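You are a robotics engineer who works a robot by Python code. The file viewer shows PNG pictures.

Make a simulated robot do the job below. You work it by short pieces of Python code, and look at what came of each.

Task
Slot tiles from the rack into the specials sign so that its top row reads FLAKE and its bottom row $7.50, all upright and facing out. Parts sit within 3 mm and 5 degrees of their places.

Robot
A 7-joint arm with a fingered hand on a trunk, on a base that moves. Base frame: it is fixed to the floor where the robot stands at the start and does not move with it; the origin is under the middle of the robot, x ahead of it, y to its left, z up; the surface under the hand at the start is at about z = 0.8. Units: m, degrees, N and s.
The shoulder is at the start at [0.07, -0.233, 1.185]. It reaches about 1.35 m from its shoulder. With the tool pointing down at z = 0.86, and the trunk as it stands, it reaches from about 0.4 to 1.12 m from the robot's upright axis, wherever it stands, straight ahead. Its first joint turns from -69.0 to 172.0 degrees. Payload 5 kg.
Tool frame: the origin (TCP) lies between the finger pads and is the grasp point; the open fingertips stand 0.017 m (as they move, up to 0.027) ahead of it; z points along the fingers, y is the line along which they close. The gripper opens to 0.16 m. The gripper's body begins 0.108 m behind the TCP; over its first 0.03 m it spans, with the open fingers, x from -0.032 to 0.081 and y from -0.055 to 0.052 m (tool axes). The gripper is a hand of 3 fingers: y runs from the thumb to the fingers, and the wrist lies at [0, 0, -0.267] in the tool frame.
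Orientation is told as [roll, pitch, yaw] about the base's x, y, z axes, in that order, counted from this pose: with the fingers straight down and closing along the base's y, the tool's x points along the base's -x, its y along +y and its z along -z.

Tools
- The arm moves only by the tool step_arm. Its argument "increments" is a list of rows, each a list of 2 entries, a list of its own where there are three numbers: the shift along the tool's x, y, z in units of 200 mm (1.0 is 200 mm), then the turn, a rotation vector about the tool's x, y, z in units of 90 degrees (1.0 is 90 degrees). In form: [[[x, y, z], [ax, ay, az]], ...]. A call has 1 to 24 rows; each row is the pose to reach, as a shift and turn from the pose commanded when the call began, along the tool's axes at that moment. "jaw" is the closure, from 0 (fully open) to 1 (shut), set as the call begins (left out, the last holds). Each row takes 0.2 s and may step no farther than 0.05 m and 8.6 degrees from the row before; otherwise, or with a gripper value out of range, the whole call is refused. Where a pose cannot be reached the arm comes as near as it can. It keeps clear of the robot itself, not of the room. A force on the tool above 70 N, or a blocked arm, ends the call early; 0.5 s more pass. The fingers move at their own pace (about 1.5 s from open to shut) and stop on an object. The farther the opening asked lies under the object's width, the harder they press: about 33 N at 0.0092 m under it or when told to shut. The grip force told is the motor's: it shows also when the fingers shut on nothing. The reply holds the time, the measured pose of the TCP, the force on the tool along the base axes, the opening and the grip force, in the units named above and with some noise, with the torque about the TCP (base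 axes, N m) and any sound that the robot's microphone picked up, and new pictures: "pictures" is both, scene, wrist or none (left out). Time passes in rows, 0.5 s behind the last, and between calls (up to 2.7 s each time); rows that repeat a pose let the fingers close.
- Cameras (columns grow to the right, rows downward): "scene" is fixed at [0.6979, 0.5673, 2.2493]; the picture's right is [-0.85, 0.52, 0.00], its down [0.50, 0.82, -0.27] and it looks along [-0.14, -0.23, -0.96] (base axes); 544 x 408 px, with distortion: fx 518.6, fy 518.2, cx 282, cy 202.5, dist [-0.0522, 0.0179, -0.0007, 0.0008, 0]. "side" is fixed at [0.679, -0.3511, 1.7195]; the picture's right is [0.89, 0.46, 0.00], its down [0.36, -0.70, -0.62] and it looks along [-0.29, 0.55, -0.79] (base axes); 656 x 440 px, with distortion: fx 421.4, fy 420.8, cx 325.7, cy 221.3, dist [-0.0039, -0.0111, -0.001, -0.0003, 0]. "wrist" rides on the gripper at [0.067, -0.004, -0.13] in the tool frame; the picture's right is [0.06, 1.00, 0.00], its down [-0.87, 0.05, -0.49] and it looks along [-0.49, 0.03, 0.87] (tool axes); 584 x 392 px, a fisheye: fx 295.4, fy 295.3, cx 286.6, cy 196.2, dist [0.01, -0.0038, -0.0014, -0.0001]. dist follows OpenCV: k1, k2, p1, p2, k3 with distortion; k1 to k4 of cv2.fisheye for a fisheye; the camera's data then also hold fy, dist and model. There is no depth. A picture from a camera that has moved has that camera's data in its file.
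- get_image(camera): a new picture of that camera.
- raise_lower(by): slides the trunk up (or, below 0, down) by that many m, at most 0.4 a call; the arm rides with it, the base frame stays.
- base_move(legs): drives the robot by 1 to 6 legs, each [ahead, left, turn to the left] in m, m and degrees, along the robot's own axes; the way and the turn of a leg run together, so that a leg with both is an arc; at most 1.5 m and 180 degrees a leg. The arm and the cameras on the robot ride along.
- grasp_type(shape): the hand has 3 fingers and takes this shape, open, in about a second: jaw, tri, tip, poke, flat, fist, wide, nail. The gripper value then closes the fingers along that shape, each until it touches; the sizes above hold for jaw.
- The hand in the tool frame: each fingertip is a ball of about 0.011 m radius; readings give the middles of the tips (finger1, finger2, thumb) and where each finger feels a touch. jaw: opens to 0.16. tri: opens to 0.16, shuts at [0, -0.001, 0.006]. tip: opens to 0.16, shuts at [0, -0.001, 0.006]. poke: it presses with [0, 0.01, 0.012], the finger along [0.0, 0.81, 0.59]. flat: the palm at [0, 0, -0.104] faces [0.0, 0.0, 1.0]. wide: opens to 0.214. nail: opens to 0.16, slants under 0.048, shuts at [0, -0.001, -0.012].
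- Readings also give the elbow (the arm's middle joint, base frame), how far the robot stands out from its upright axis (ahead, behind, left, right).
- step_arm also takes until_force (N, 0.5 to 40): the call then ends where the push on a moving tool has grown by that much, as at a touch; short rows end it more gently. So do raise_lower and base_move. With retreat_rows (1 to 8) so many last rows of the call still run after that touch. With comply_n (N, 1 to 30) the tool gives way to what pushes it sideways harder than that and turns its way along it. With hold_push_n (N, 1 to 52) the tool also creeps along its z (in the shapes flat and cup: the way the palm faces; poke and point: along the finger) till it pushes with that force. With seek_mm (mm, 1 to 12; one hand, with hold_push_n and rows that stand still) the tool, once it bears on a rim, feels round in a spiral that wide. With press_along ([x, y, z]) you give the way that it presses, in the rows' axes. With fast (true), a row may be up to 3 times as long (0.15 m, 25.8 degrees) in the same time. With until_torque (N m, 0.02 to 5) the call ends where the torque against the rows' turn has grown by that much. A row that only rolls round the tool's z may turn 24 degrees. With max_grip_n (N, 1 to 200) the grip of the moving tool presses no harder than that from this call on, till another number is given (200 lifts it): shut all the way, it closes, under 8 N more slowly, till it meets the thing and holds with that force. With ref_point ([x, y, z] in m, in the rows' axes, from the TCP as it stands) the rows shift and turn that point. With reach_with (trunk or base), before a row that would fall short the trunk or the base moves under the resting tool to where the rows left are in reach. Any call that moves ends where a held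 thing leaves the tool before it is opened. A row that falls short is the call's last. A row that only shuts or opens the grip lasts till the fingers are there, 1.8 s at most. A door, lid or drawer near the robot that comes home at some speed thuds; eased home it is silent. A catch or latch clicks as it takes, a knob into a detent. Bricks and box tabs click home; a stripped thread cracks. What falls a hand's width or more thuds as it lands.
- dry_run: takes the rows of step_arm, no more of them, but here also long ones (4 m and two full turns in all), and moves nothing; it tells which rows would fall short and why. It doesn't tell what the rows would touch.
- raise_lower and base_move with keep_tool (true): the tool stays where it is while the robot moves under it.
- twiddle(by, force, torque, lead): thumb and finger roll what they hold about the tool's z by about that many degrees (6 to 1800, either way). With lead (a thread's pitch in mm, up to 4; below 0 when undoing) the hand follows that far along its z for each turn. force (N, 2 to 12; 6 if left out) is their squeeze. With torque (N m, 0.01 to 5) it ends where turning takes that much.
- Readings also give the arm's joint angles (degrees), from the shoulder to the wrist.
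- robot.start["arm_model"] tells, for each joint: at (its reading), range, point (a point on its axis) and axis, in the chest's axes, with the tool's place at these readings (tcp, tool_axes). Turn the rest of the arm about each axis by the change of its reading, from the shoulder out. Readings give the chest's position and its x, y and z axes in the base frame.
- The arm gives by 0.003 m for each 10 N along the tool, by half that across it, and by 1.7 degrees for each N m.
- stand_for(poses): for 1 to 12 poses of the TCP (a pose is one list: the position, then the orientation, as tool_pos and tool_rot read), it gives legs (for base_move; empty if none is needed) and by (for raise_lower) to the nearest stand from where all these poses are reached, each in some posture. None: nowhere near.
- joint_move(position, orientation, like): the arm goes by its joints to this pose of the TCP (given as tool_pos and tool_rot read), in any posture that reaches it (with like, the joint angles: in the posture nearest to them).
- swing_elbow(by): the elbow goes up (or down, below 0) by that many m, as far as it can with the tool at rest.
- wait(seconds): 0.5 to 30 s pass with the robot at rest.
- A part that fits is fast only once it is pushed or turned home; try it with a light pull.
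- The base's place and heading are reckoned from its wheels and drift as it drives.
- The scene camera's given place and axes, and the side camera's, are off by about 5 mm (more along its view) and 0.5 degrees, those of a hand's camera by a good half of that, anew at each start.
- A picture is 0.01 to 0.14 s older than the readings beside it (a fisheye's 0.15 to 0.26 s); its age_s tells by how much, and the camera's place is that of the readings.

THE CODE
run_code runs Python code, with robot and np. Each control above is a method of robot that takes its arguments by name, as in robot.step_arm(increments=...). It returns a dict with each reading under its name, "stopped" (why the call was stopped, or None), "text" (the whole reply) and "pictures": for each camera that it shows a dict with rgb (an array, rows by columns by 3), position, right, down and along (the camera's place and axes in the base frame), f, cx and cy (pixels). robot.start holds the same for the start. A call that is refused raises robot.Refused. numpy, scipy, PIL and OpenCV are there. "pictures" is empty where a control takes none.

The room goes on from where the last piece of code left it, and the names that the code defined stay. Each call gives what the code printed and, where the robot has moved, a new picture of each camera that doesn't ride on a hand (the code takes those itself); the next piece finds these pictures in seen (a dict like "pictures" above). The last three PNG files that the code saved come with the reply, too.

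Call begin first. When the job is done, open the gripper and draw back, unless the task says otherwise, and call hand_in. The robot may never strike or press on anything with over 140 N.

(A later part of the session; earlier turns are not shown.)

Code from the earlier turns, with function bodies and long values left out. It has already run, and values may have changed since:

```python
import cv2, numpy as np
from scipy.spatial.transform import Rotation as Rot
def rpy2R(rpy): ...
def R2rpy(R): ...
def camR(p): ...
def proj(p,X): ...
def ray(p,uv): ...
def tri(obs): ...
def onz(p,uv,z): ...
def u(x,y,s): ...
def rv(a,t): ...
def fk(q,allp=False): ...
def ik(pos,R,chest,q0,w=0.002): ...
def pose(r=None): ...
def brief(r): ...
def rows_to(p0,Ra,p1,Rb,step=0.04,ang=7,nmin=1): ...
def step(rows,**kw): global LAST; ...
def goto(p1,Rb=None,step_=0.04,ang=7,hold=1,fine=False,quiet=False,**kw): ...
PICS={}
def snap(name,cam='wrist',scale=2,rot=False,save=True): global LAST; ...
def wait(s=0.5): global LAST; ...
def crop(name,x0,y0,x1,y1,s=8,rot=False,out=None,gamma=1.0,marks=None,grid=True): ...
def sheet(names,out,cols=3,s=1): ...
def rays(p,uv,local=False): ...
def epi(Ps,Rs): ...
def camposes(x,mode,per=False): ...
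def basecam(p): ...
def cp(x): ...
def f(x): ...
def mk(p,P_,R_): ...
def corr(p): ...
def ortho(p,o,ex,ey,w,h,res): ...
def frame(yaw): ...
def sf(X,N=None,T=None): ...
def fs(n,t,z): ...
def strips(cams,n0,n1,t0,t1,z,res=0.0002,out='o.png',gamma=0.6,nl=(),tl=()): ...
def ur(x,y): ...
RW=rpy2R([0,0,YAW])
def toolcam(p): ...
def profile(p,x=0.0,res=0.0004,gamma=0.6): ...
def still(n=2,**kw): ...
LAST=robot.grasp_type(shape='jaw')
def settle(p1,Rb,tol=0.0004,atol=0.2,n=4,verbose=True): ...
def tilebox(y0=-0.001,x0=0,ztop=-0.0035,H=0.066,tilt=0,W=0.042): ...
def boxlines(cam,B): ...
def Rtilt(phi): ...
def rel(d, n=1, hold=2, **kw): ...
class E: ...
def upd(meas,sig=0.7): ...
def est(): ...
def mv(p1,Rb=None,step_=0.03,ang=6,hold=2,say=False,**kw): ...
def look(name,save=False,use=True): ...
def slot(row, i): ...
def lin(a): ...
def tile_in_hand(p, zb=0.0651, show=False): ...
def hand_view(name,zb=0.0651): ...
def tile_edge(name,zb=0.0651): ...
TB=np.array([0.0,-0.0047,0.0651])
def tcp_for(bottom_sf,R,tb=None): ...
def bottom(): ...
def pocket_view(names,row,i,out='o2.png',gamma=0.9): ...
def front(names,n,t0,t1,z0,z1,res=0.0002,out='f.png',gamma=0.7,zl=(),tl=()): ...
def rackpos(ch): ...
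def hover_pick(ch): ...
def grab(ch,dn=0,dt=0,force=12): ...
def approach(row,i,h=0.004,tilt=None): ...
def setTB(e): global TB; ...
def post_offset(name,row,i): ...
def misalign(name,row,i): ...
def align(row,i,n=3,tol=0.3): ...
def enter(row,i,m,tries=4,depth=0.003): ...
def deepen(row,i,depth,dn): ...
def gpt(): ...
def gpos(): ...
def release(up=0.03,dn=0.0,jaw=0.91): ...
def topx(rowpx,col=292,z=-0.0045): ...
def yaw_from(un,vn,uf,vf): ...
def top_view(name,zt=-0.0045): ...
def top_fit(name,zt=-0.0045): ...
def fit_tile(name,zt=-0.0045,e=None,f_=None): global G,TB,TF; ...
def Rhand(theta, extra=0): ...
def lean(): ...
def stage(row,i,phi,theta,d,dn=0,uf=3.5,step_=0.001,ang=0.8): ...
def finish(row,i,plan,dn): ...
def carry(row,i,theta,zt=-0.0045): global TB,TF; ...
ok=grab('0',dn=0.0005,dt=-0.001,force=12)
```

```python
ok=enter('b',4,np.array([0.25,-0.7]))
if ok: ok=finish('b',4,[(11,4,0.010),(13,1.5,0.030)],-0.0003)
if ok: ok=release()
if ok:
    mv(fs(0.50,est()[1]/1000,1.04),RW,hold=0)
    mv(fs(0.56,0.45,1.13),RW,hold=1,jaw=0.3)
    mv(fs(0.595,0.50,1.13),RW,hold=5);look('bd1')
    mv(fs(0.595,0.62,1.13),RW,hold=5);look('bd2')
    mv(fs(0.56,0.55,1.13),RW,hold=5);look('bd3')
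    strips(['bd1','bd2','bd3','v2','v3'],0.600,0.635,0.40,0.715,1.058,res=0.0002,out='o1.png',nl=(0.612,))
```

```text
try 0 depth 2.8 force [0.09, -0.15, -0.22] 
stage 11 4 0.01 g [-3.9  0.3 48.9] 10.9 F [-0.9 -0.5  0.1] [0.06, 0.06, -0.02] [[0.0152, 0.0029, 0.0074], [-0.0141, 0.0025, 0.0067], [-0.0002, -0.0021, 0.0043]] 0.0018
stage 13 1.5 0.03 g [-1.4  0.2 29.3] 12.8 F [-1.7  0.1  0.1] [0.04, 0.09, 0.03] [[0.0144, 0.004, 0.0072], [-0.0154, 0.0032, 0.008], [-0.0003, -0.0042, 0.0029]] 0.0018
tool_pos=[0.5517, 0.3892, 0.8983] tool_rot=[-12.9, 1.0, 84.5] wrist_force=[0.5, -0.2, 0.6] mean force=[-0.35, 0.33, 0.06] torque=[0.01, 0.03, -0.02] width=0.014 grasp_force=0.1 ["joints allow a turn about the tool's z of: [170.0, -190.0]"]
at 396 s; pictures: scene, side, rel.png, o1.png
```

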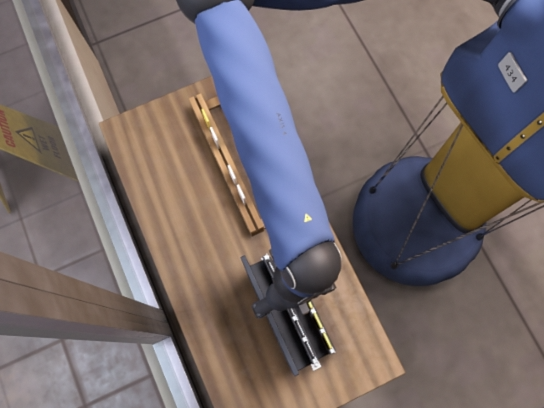

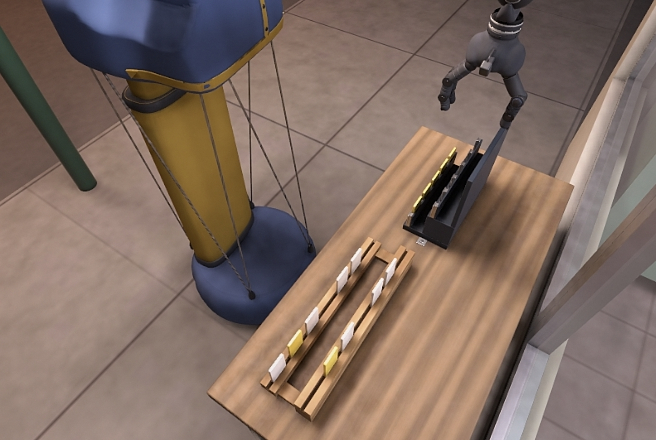

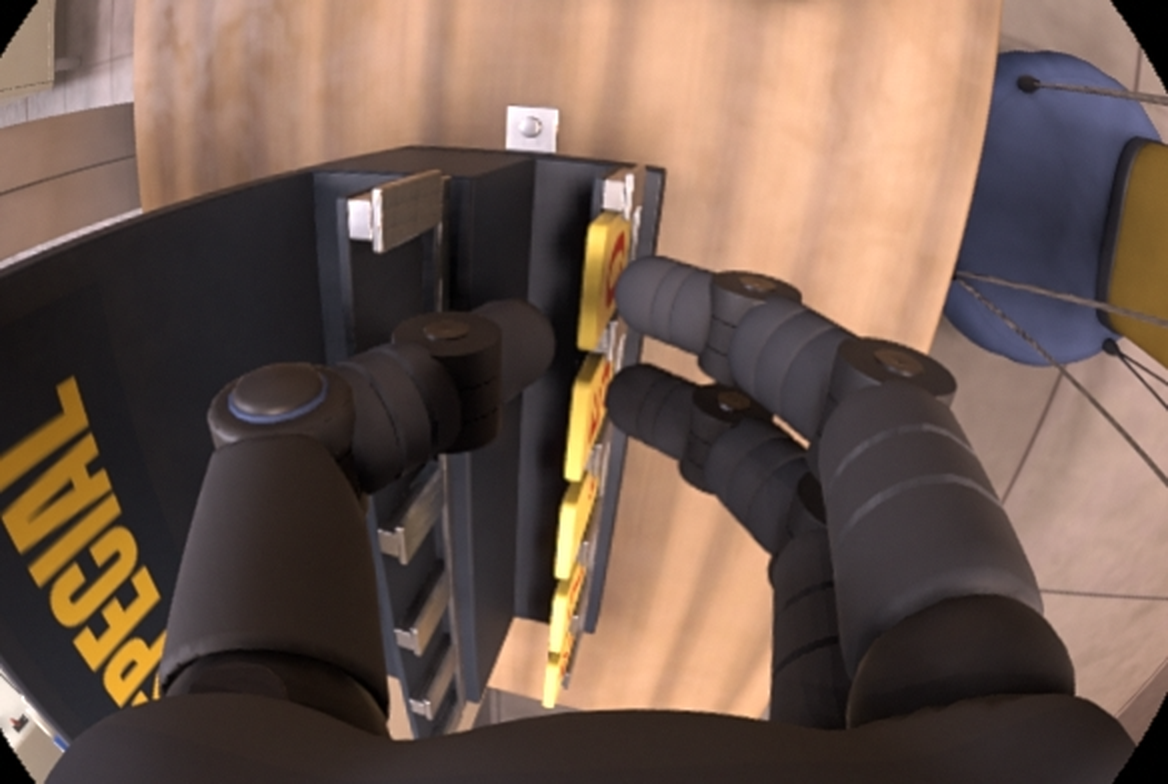

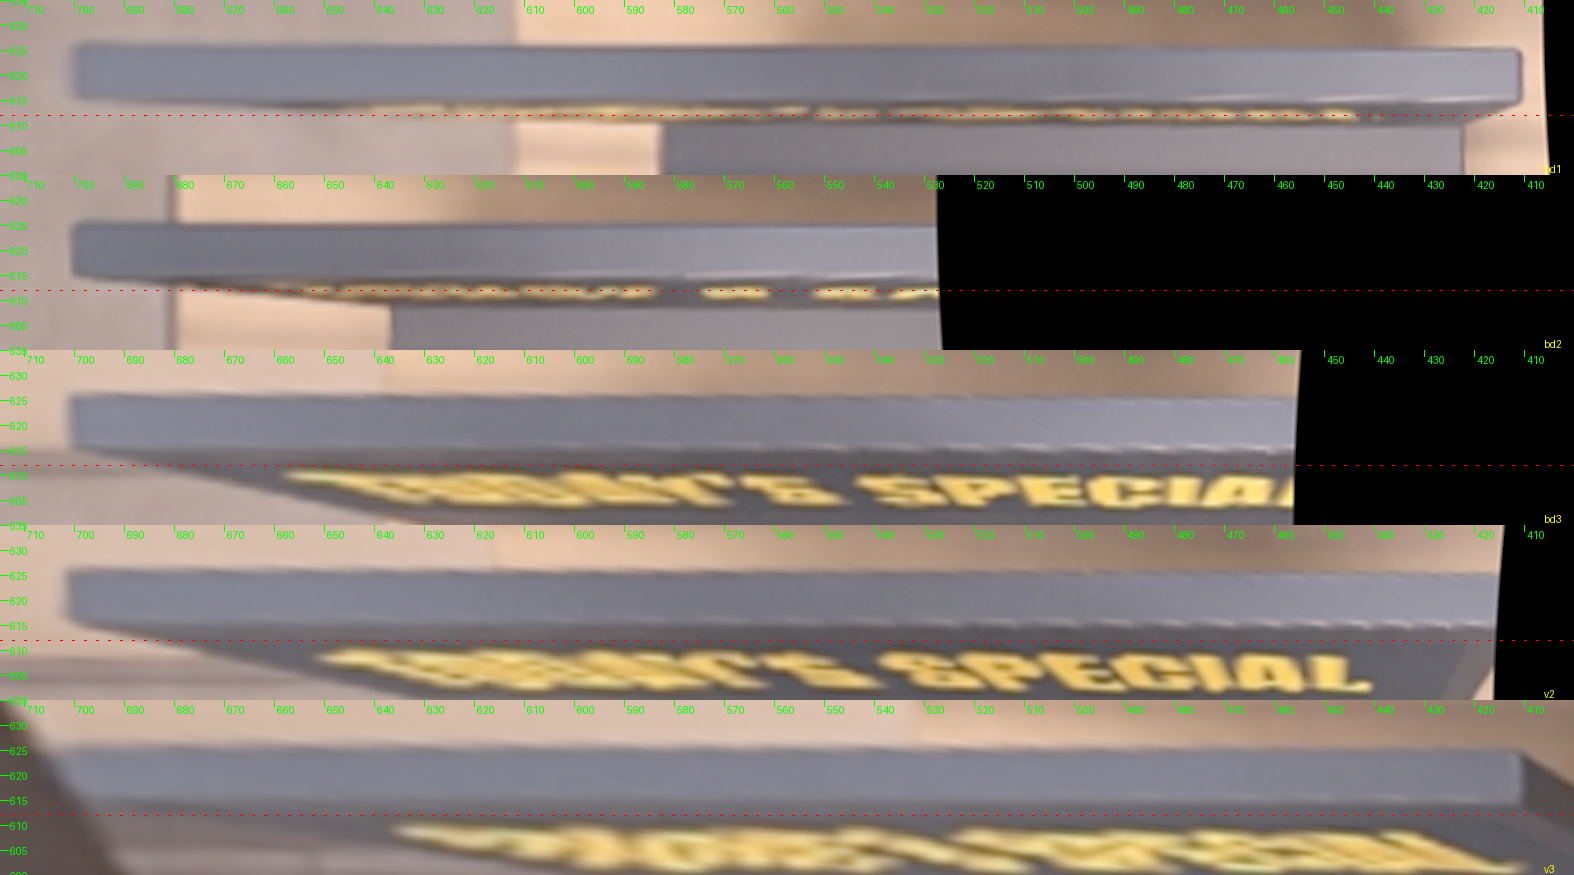

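```python
def tile_edge(name,zb=0.0651):
    a=tile_in_hand(PICS[name],zb);g=(a[...,0]+a[...,1])/2
    ys=np.arange(240)*0.1-16;xs=30-np.arange(160)*0.1
    row=g[110:125].mean(0);gr=np.gradient(cv2.GaussianBlur(row[None],(0,0),2)[0])
    j=int(np.argmin(gr[100:225]))+100
    col=g[:,j-50:j-20].mean(1);gc=np.gradient(cv2.GaussianBlur(col[None],(0,0),2)[0]);i=int(np.argmax(gc[45:115]))+45
    P_=[]
    for k in range(i+12,min(i+55,152),8):
        gr=np.gradient(cv2.GaussianBlur(g[k:k+8].mean(0)[None],(0,0),2)[0]);lo=j-25;jj=lo+int(np.argmin(gr[lo:j+25]));P_.append((xs[k+4],ys[jj]))
    P_=np.array(P_);co=np.polyfit(P_[:,0],P_[:,1],1)
    return float(xs[i]),float(np.polyval(co,xs[i])-3.0+0.45)   # +0.45: fit_tile takes it off again
print(tile_edge('m2'),tile_edge('m3'),tile_edge('i3'))
def carry(row,i,theta,zt=-0.0045):
    global TB,TF
    TF=Rot.from_euler('x',2.5,degrees=True).as_matrix();TB=np.array([0.0,-0.003,zt+0.0696])
    S=slot(row,i);Rc=Rhand(theta)
    off=np.array([-0.030,0,0.02])
    mv(fs(0.515,0.33,1.04),Rc,hold=0)
    mv(fs(0.515,S[1],1.04),Rc,hold=0)
    mv(tcp_for(S+off,Rc),Rc,step_=0.015,hold=3)
    wait(5);look('m1')
    if not fit_tile('m1',zt): return False
    Rc=Rhand(theta);mv(tcp_for(S+off,Rc),Rc,hold=4);wait(1);look('m2')
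    ok=fit_tile('m2',zt);print(LAST['tool_rot'],round(lean(),1),LAST['fingertips'])
    return ok
mv(fs(0.53,0.33,1.12),RW,hold=0,jaw=0.82)
hover_pick('F')
```

```text
(21.299999999999997, -0.3290476190476152) (20.0, -3.4700000000000086) (22.4, -4.807142857142859)
hover [547.2  35.6 936.7] [0.1, -0.1, 83.8] [98.2, 61.7, -123.3, 110.6, -64.1, -5.3, -36.6]
at 403 s; pictures: scene, side, rack.png
```

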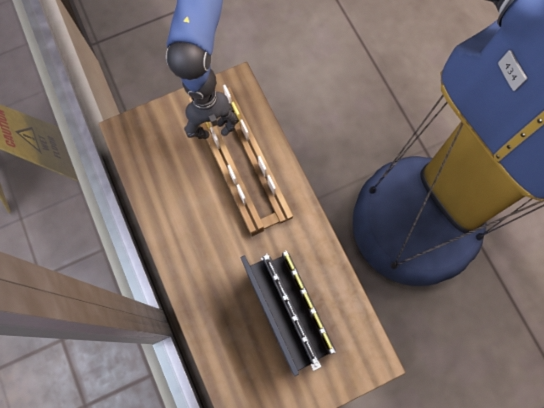

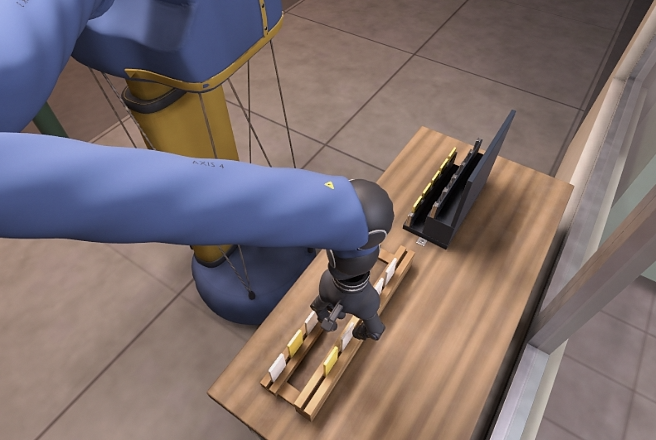

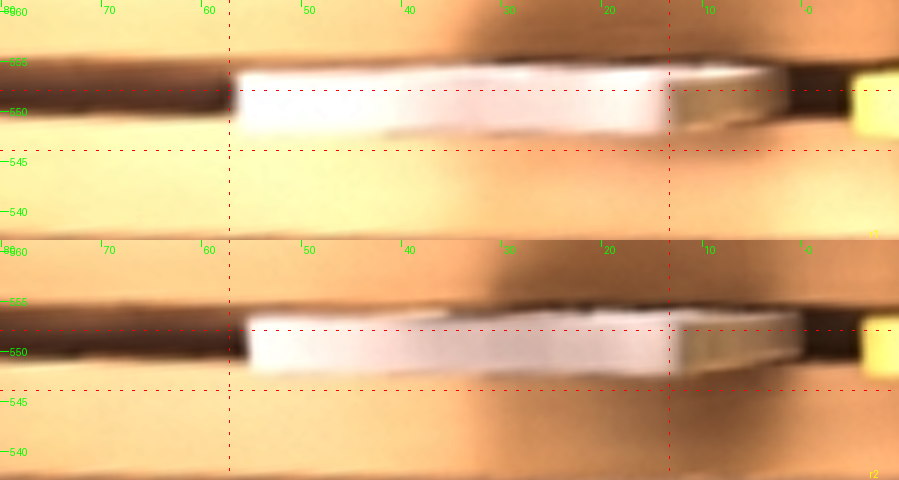

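```python
ok=grab('F',dn=0.0012,dt=-0.001,force=12);print(ok)
if ok and carry('t',0,13):
    approach('t',0);print(misalign('j1','t',0),misalign('j2','t',0));print(LAST['joint angles'])
    q=snap('sd',cam='side',save=False);crop(q,410,50,530,200,6,out='c2.png',gamma=0.7)
```

```text
grip at [548.9  33.4 912. ]
tool_pos=[0.5485, -0.0269, 0.9141] tool_rot=[0.1, -0.1, 83.8] wrist_force=[-0.8, 0.5, -0.3] mean force=[-0.07, 0.24, 0.19] torque=[-0.01, 0.01, 0.05] width=0.0019 grasp_force=12.0 ['touch: [[0.0147, 0.0015, 0.0061], [-0.0155, 0.0009, 0.0064], [0.0, -0.0055, 0.005]]', "joints allow a turn about the tool's z of: [210.0, -140.0]"]
True
top {'yaw': -0.74, 'y': -2.05, 'xn': 20.9, 'rms': 0.04} edge [19.7  -3.51] rotvec [ 1.3 -0.6 -0.7] TB [-2.3 -3.7 64.9] G [-1.7 -2.3  5.5]
top {'yaw': -0.74, 'y': -2.05, 'xn': 21.0, 'rms': 0.04} edge [19.8  -3.53] rotvec [ 1.3 -0.6 -0.7] TB [-2.2 -3.7 64.9] G [-1.6 -2.3  5.5]
[-11.8, 0.9, 82.9] 11.8 [[0.0145, 0.0092, 0.0066], [-0.0148, 0.0092, 0.0051], [-0.0006, -0.0141, 0.0052]]
bottom-slot [-0.07 -0.89  3.61] [0.02, -0.22, -0.19]
(array([-0.2414, -1.0394, 14.8846]), array([ 0.2,  0.3, 10.6,  7.8])) (array([-0.6231, -1.0391,  3.6085]), array([ 0.55,  0.15, 10.1 ,  7.5 ]))
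[98.5, -1.0, -114.9, 95.2, -68.0, -5.1, 13.3]
at 428 s; pictures: scene, side, hand.png, o2.png, c2.png
```

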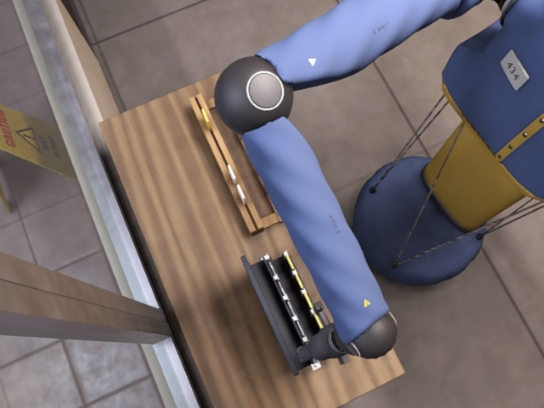

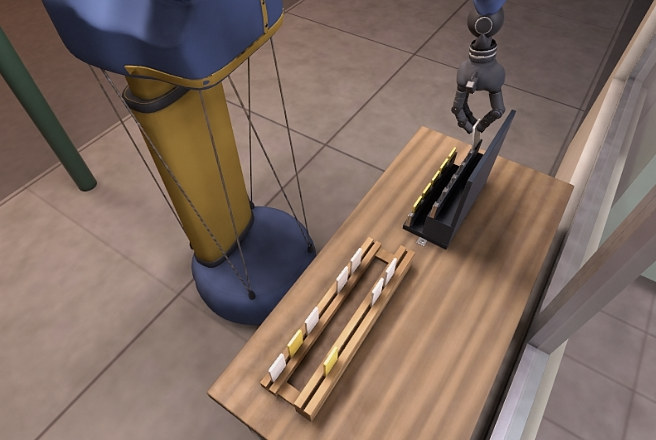

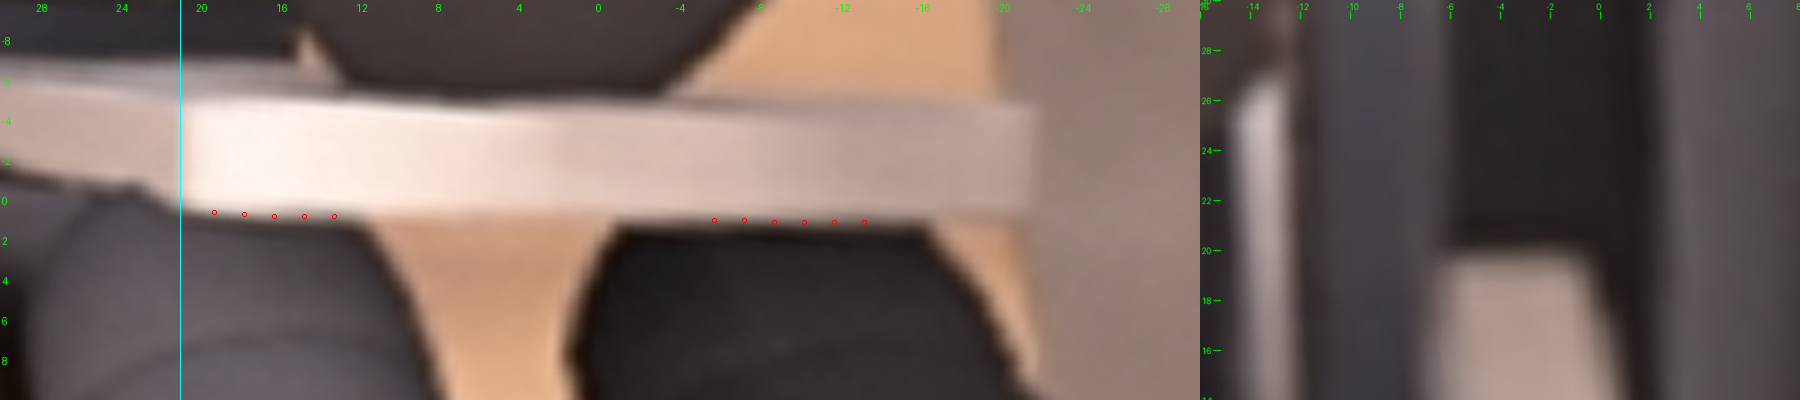

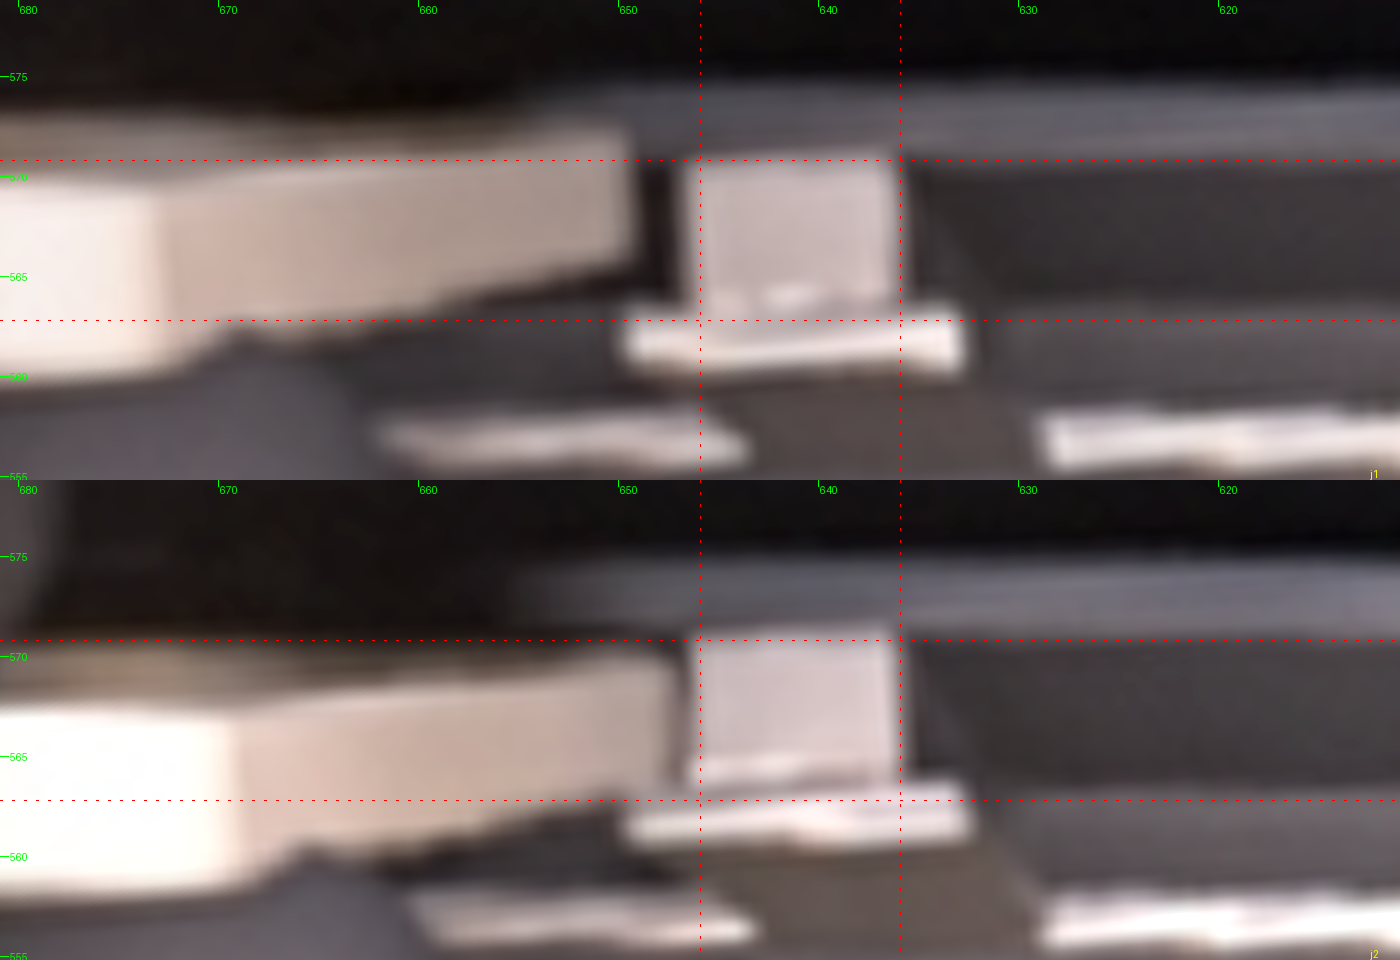

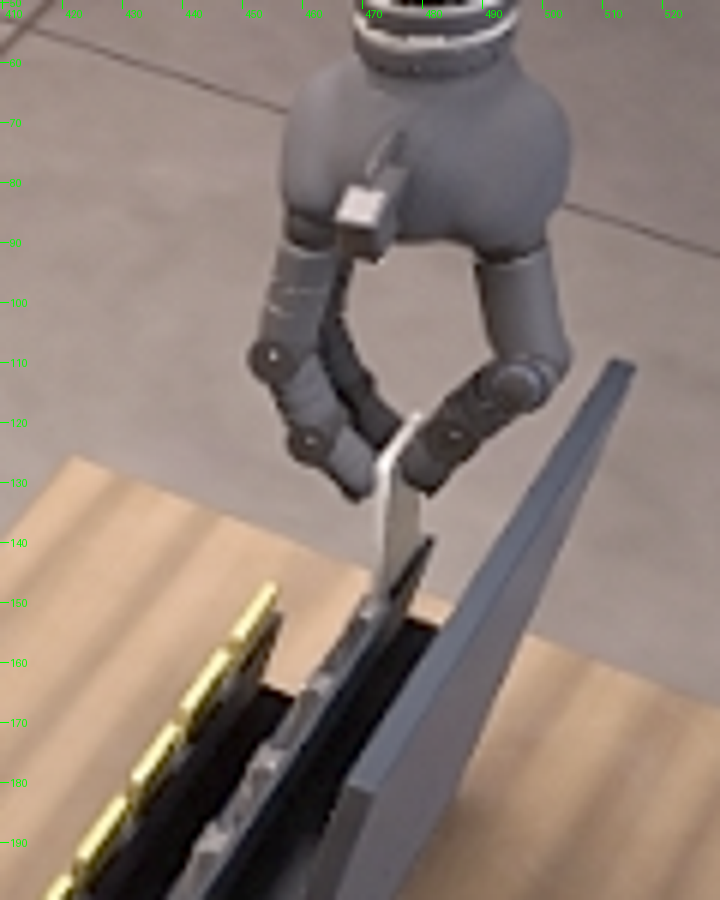

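```python
fit_tile('m2',-0.0033)
m=align('t',0,tol=0.45)
ok=max(abs(m[0]),abs(m[1]))<1.0 and enter('t',0,m)
if ok: ok=finish('t',0,[(15,8,0.005),(18,4,0.011),(20,2.5,0.022)],0.0002)
look('j4',save=True);q=snap('sd',cam='side',save=False);crop(q,410,50,530,200,6,out='c2.png',gamma=0.7);
```

```text
top {'yaw': -0.69, 'y': -1.97, 'xn': 20.6, 'rms': 0.05} edge [19.5  -3.51] rotvec [ 1.4 -0.5 -0.7] TB [-2.5 -3.7 66.1] G [-2.  -2.2  5.5]
misalign [-0.36 -0.76  2.4 ] post [ 0.55  0.15 10.1   7.5 ]
misalign [0.27 0.2  2.42] post [ 0.2  -0.15 10.5   7.4 ]
try 0 depth 2.9 force [0.12, -0.57, -0.09] 
stage 15 8 0.005 g [-7.5  0.8 54.9] 15.0 F [-0.9 -0.7 -0.2] [-0.02, 0.09, -0.01] [[0.0158, 0.0006, 0.0065], [-0.0142, 0.0008, 0.007], [-0.0002, -0.0048, 0.004]] 0.0018
stage 18 4 0.011 g [-3.7  0.8 49.6] 17.8 F [-1.8 -0.5  0.1] [0.01, 0.12, 0.0] [[0.0147, 0.001, 0.0083], [-0.0155, 0.0008, 0.0082], [-0.0004, -0.0057, 0.0019]] 0.0011
stage 20 2.5 0.022 g [-1.7  1.  39. ] 19.7 F [-2.5 -0.4  0.2] [0.04, 0.13, 0.03] [[0.0149, 0.001, 0.0083], [-0.0151, 0.0018, 0.009], [0.0003, -0.0066, 0.0034]] 0.0012
at 441 s; pictures: scene, side, o2.png, j4.png, c2.png
```

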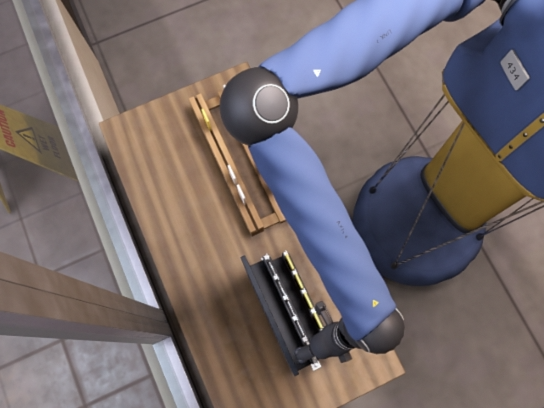

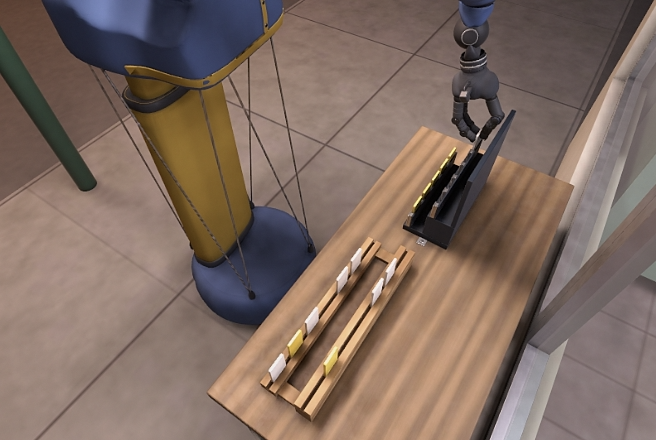

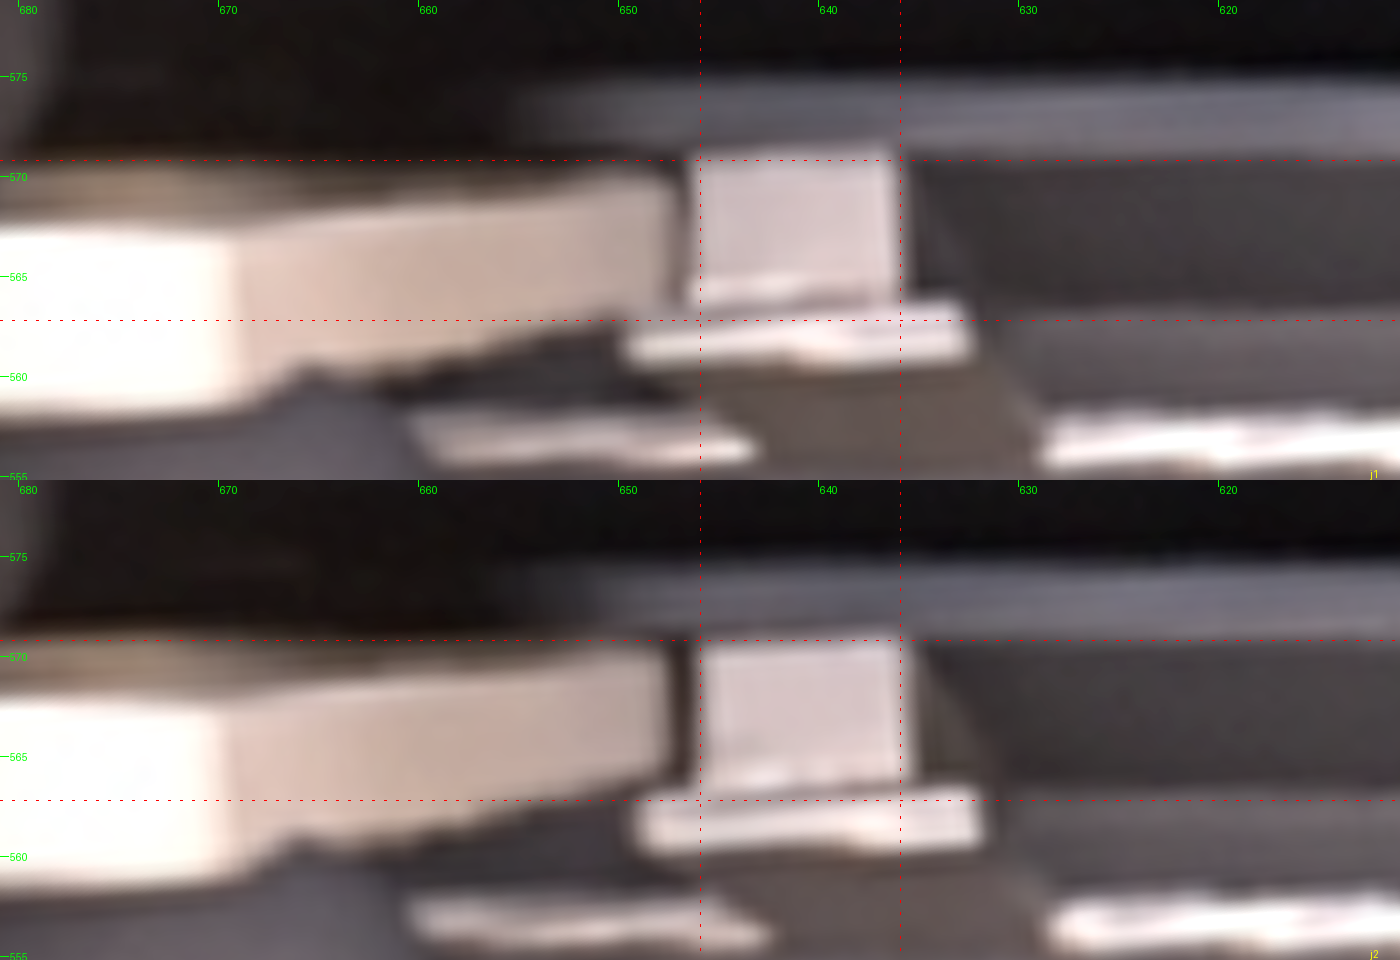

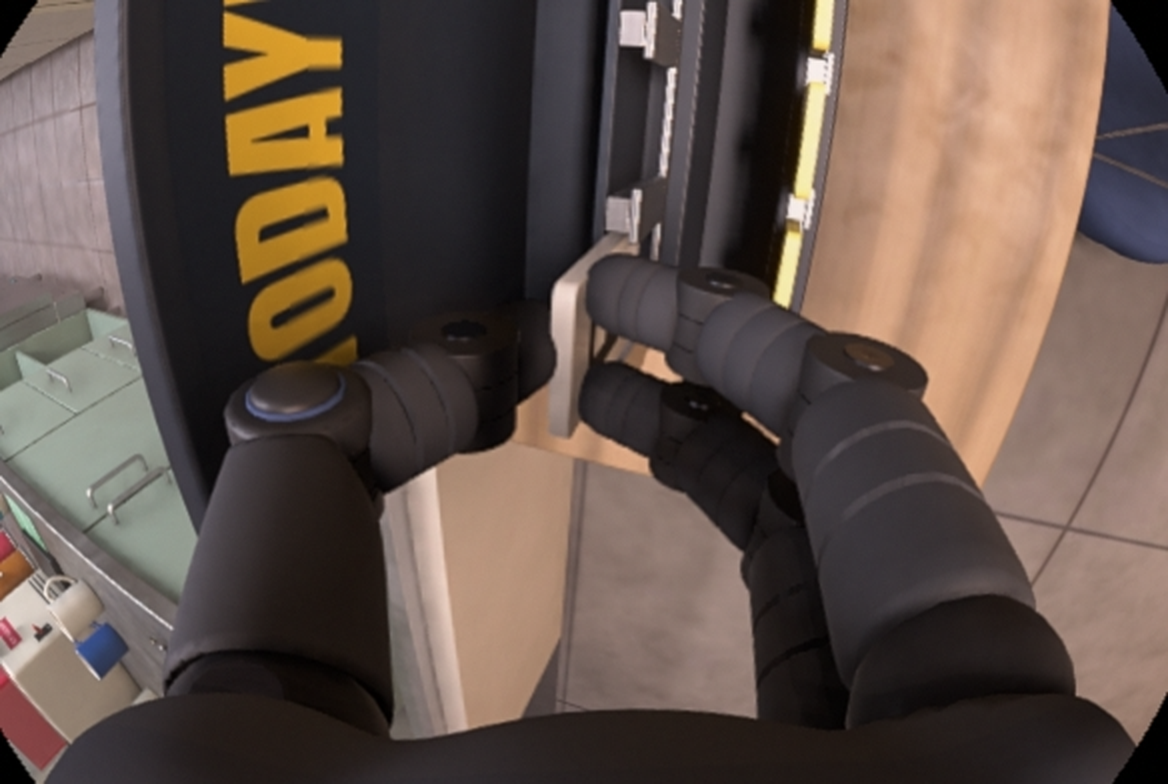

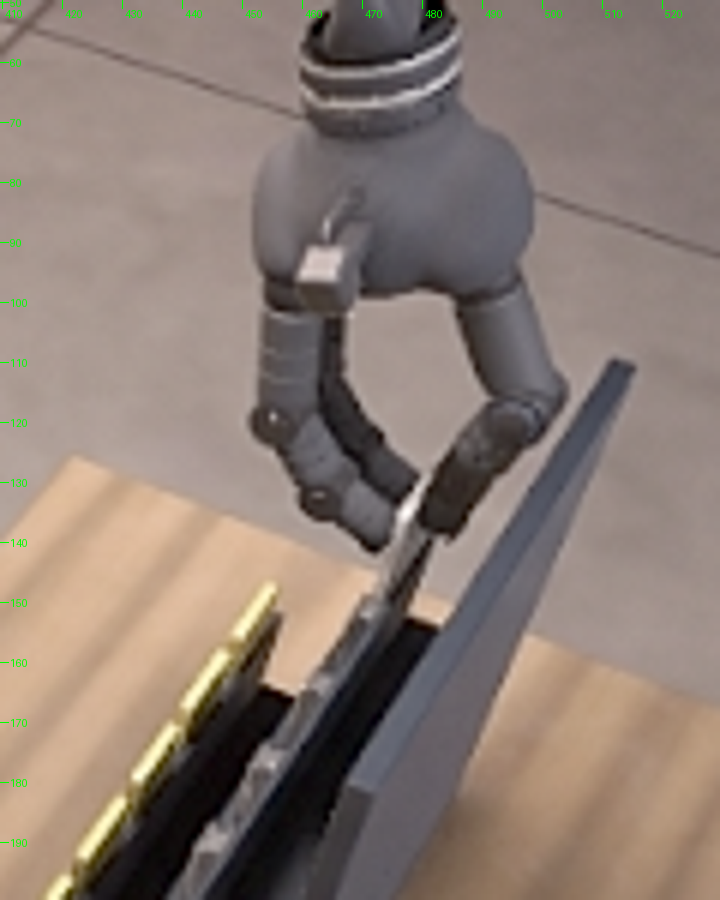

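```python
r=stage('t',0,20,2,0.030,0.0002)
def leave_top(nxt):
    ok=release(jaw=0.92)
    if ok:
        mv(fs(0.52,est()[1]/1000,1.05),hold=0,until_force=6)
        mv(fs(0.50,0.32,1.04),RW,hold=0)
        if nxt: hover_pick(nxt)
    return ok
leave_top('L')
```

```text
stage 20 2 0.03 g [-1.2  1.2 30.5] 20.3 F [-3.1 -1.8  1. ] [-0.01, 0.21, 0.04] [[0.0155, 0.0017, 0.008], [-0.0149, 0.0012, 0.0094], [-0.0002, -0.0064, 0.0018]] 0.0018
tool_pos=[0.6296, 0.6063, 0.9728] tool_rot=[-20.7, 0.4, 83.1] wrist_force=[-0.1, -0.1, -0.6] mean force=[-1.04, -0.22, 0.68] torque=[-0.01, -0.02, 0.01] width=0.0134 grasp_force=0.0 ["joints allow a turn about the tool's z of: [160.0, -200.0]"]
hover [457.9 -88.6 901. ] [-0.1, -0.1, 83.6] [102.7, 76.4, -132.4, 114.0, -60.9, -9.2, -49.0]
at 461 s; pictures: scene, side, rel.png, rack.png
```

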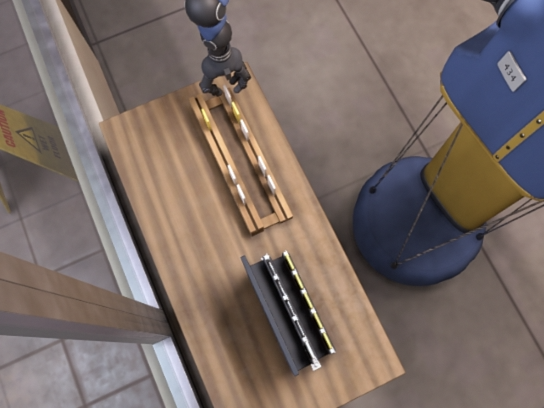

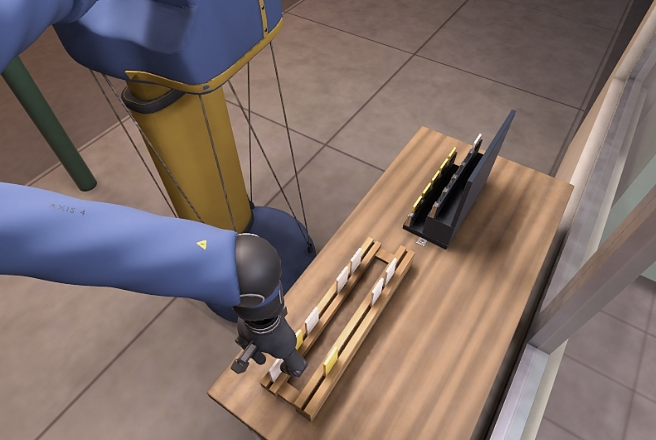

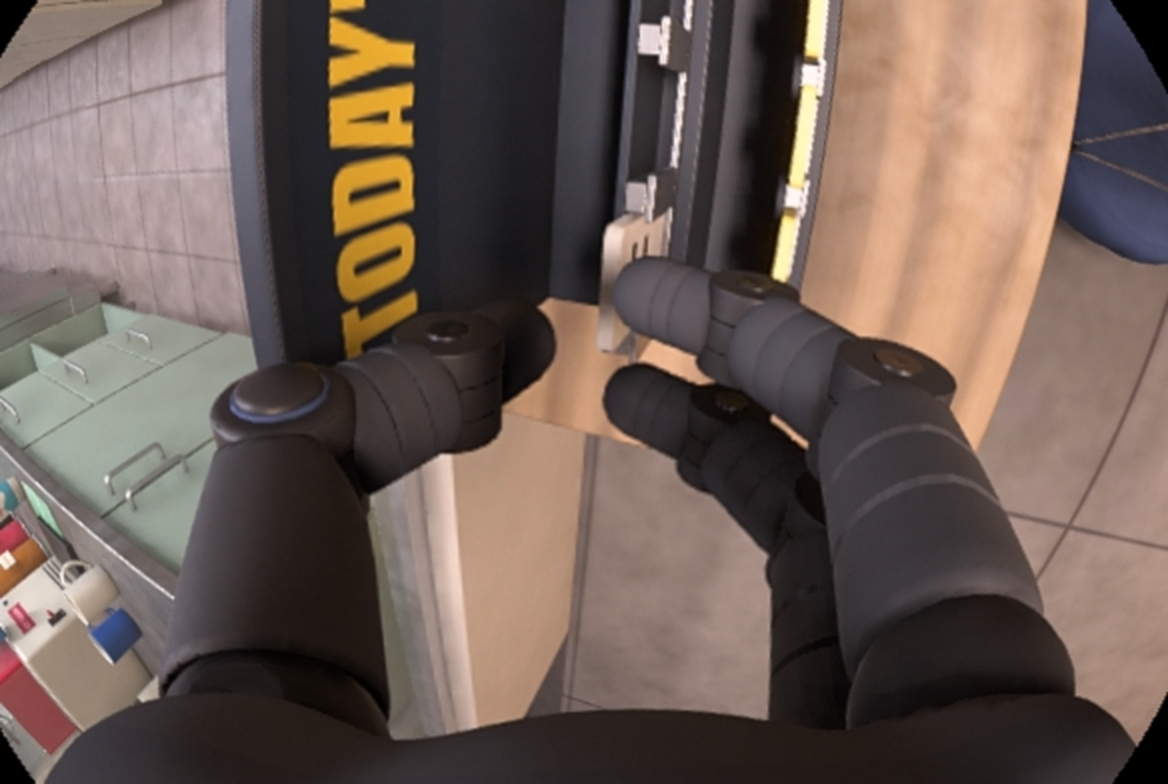

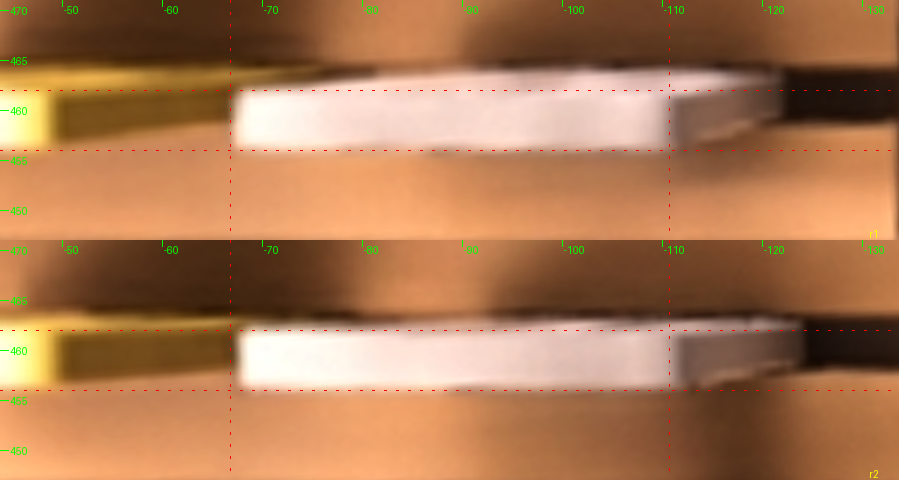

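```python
ok=grab('L',dn=0.0,dt=-0.0004,force=12);print(ok)
if ok and carry('t',1,13,-0.004):
    approach('t',1);m=align('t',1,tol=0.45)
```

```text
grip at [457.6 -88.9 876.7]
tool_pos=[0.4449, -0.1353, 0.8773] tool_rot=[-0.1, -0.2, 83.7] wrist_force=[-0.3, 0.2, -0.5] mean force=[-0.16, -0.01, 0.18] torque=[0.01, -0.03, 0.03] width=0.0016 grasp_force=12.0 ['touch: [[0.0146, 0.0036, 0.0049], [-0.0147, 0.0038, 0.0075], [-0.0002, -0.0027, 0.0044]]', "joints allow a turn about the tool's z of: [220.0, -120.0]"]
True
top {'yaw': 2.6, 'y': 1.06, 'xn': 22.6, 'rms': 0.1} edge [22.5  -1.14] rotvec [3.  0.3 2.6] TB [ 0.5 -2.6 65.7] G [0.2 0.6 5.5]
top {'yaw': 2.6, 'y': 1.06, 'xn': 22.7, 'rms': 0.1} edge [22.5 -1.1] rotvec [3.  0.2 2.6] TB [ 0.5 -2.5 65.6] G [0.3 0.6 5.5]
[-9.9, 0.7, 86.1] 9.9 [[0.0154, 0.0128, 0.0056], [-0.0156, 0.0111, 0.0069], [-0.0001, -0.0106, 0.005]]
bottom-slot [-0.48  0.01  4.1 ] [-0.2, 0.08, -0.29]
misalign [-1.23  0.41  4.1 ] post [ 0.75 -0.4  10.4   7.1 ]
misalign [ 0.08 -0.16  4.33] post [ 0.35 -0.25 10.3   7.5 ]
at 489 s; pictures: scene, side, hand.png, o2.png
```

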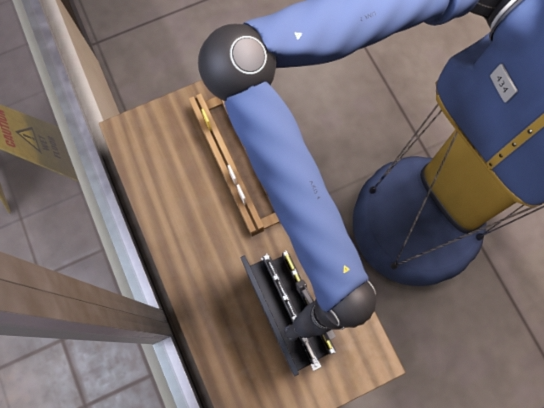

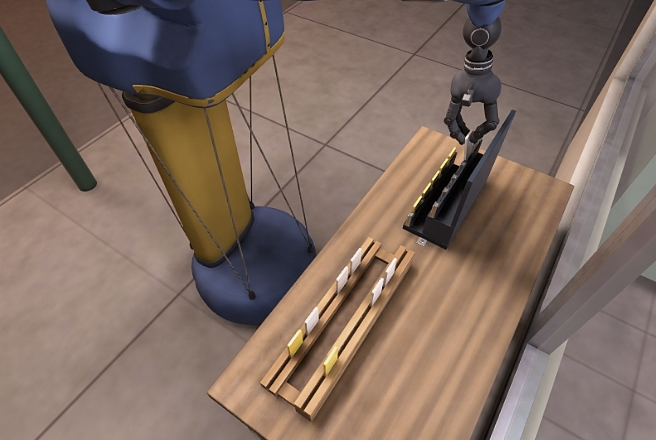

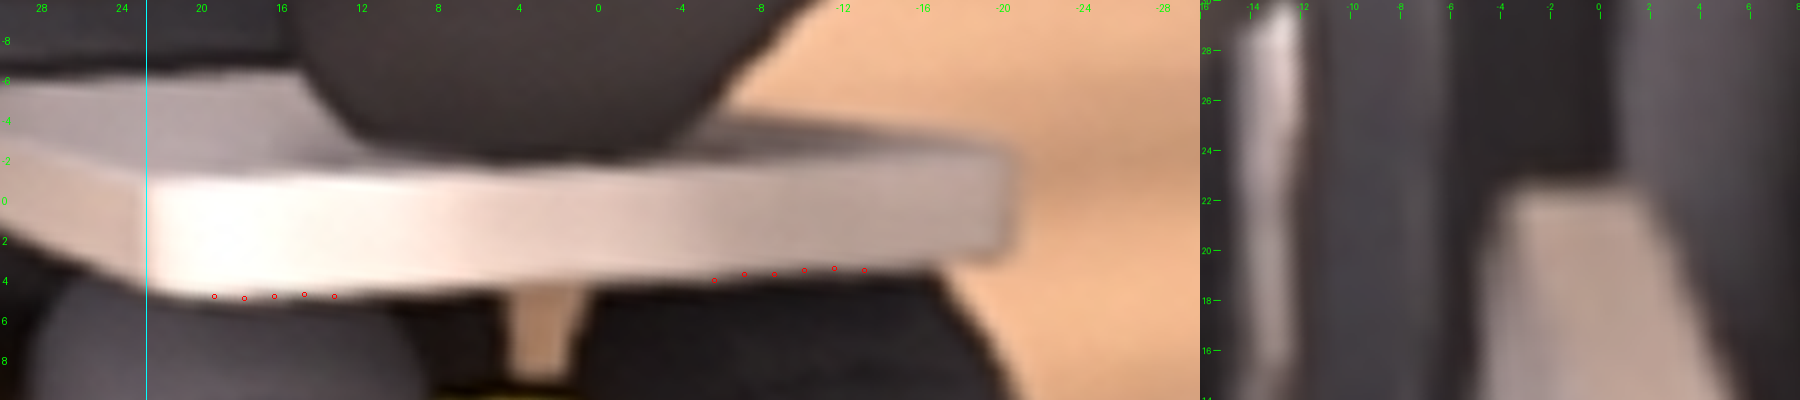

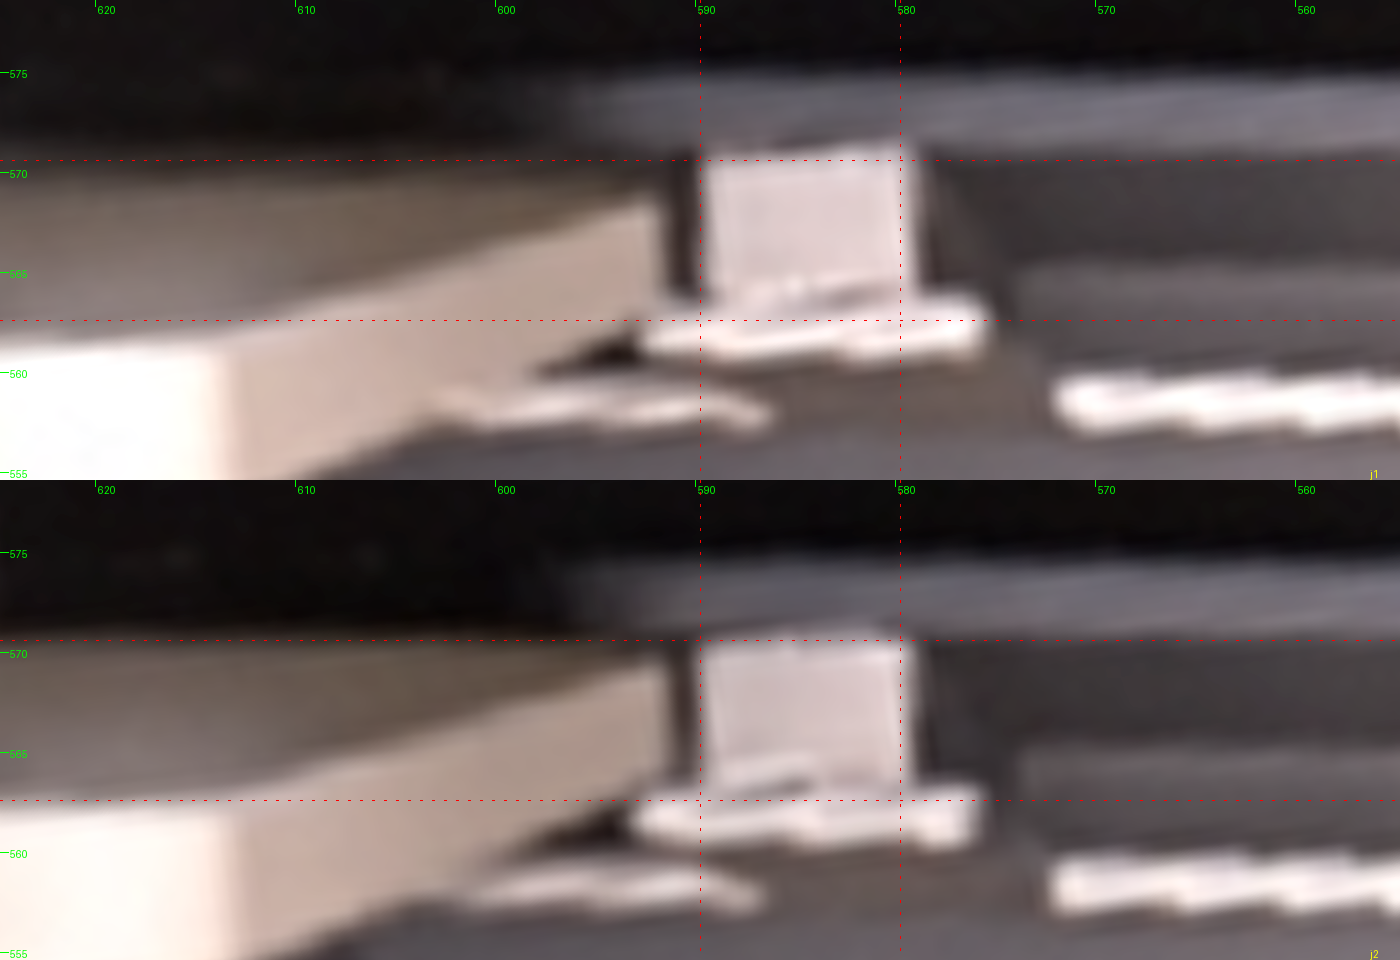

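```python
_te=tile_edge
def tile_edge(name,zb=0.0651):
    x,y=_te(name,zb);return x,y+0.5
fit_tile('m2',-0.004)
m,o=misalign('j2','t',1);print(m)
PLAN=[(15,8,0.005),(18,4,0.011),(20.5,2.3,0.028)]
ok=enter('t',1,m)
if ok: ok=finish('t',1,PLAN,0.0002)
if ok: leave_top('A')
```

```text
top {'yaw': 2.6, 'y': 1.06, 'xn': 22.7, 'rms': 0.1} edge [22.5 -0.6] rotvec [2.6 0.2 2.6] TB [ 0.5 -2.  65.6] G [0.3 0.7 5.5]
[-0.4121 -0.1792  4.2342]
try 0 depth 3.0 force [0.47, -0.1, -0.2] 
stage 15 8 0.005 g [-7.5  0.1 54.9] 14.8 F [-0.9  0.2 -0.4] [-0.01, 0.05, -0.02] [[0.0163, 0.0039, 0.0073], [-0.0158, 0.003, 0.0084], [0.0005, -0.0036, 0.0037]] 0.0001
stage 18 4 0.011 g [-3.4  0.  49.3] 17.9 F [-2.3  0.6  0.7] [0.0, 0.14, -0.04] [[0.0167, 0.0042, 0.0076], [-0.0148, 0.0029, 0.0084], [-0.0004, -0.0037, 0.0029]] 0.0013
stage 20.5 2.3 0.028 g [-1.6  0.2 32.4] 20.5 F [-2.7  0.2  0.4] [0.07, 0.19, -0.01] [[0.0161, 0.0051, 0.0079], [-0.0157, 0.0037, 0.0092], [-0.0001, -0.0041, 0.0033]] 0.0002
tool_pos=[0.6261, 0.551, 0.9771] tool_rot=[-20.8, 0.9, 86.3] wrist_force=[-0.6, -0.1, -0.3] mean force=[-0.43, 0.32, -0.07] torque=[-0.02, 0.03, -0.02] width=0.0132 grasp_force=0.0 ["joints allow a turn about the tool's z of: [160.0, -200.0]"]
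hover [458.   35.3 900.6] [-0.1, 0.1, 83.8] [96.7, 67.9, -122.0, 121.5, -66.5, -11.3, -32.5]
at 517 s; pictures: scene, side, hand.png, rel.png, rack.png
```

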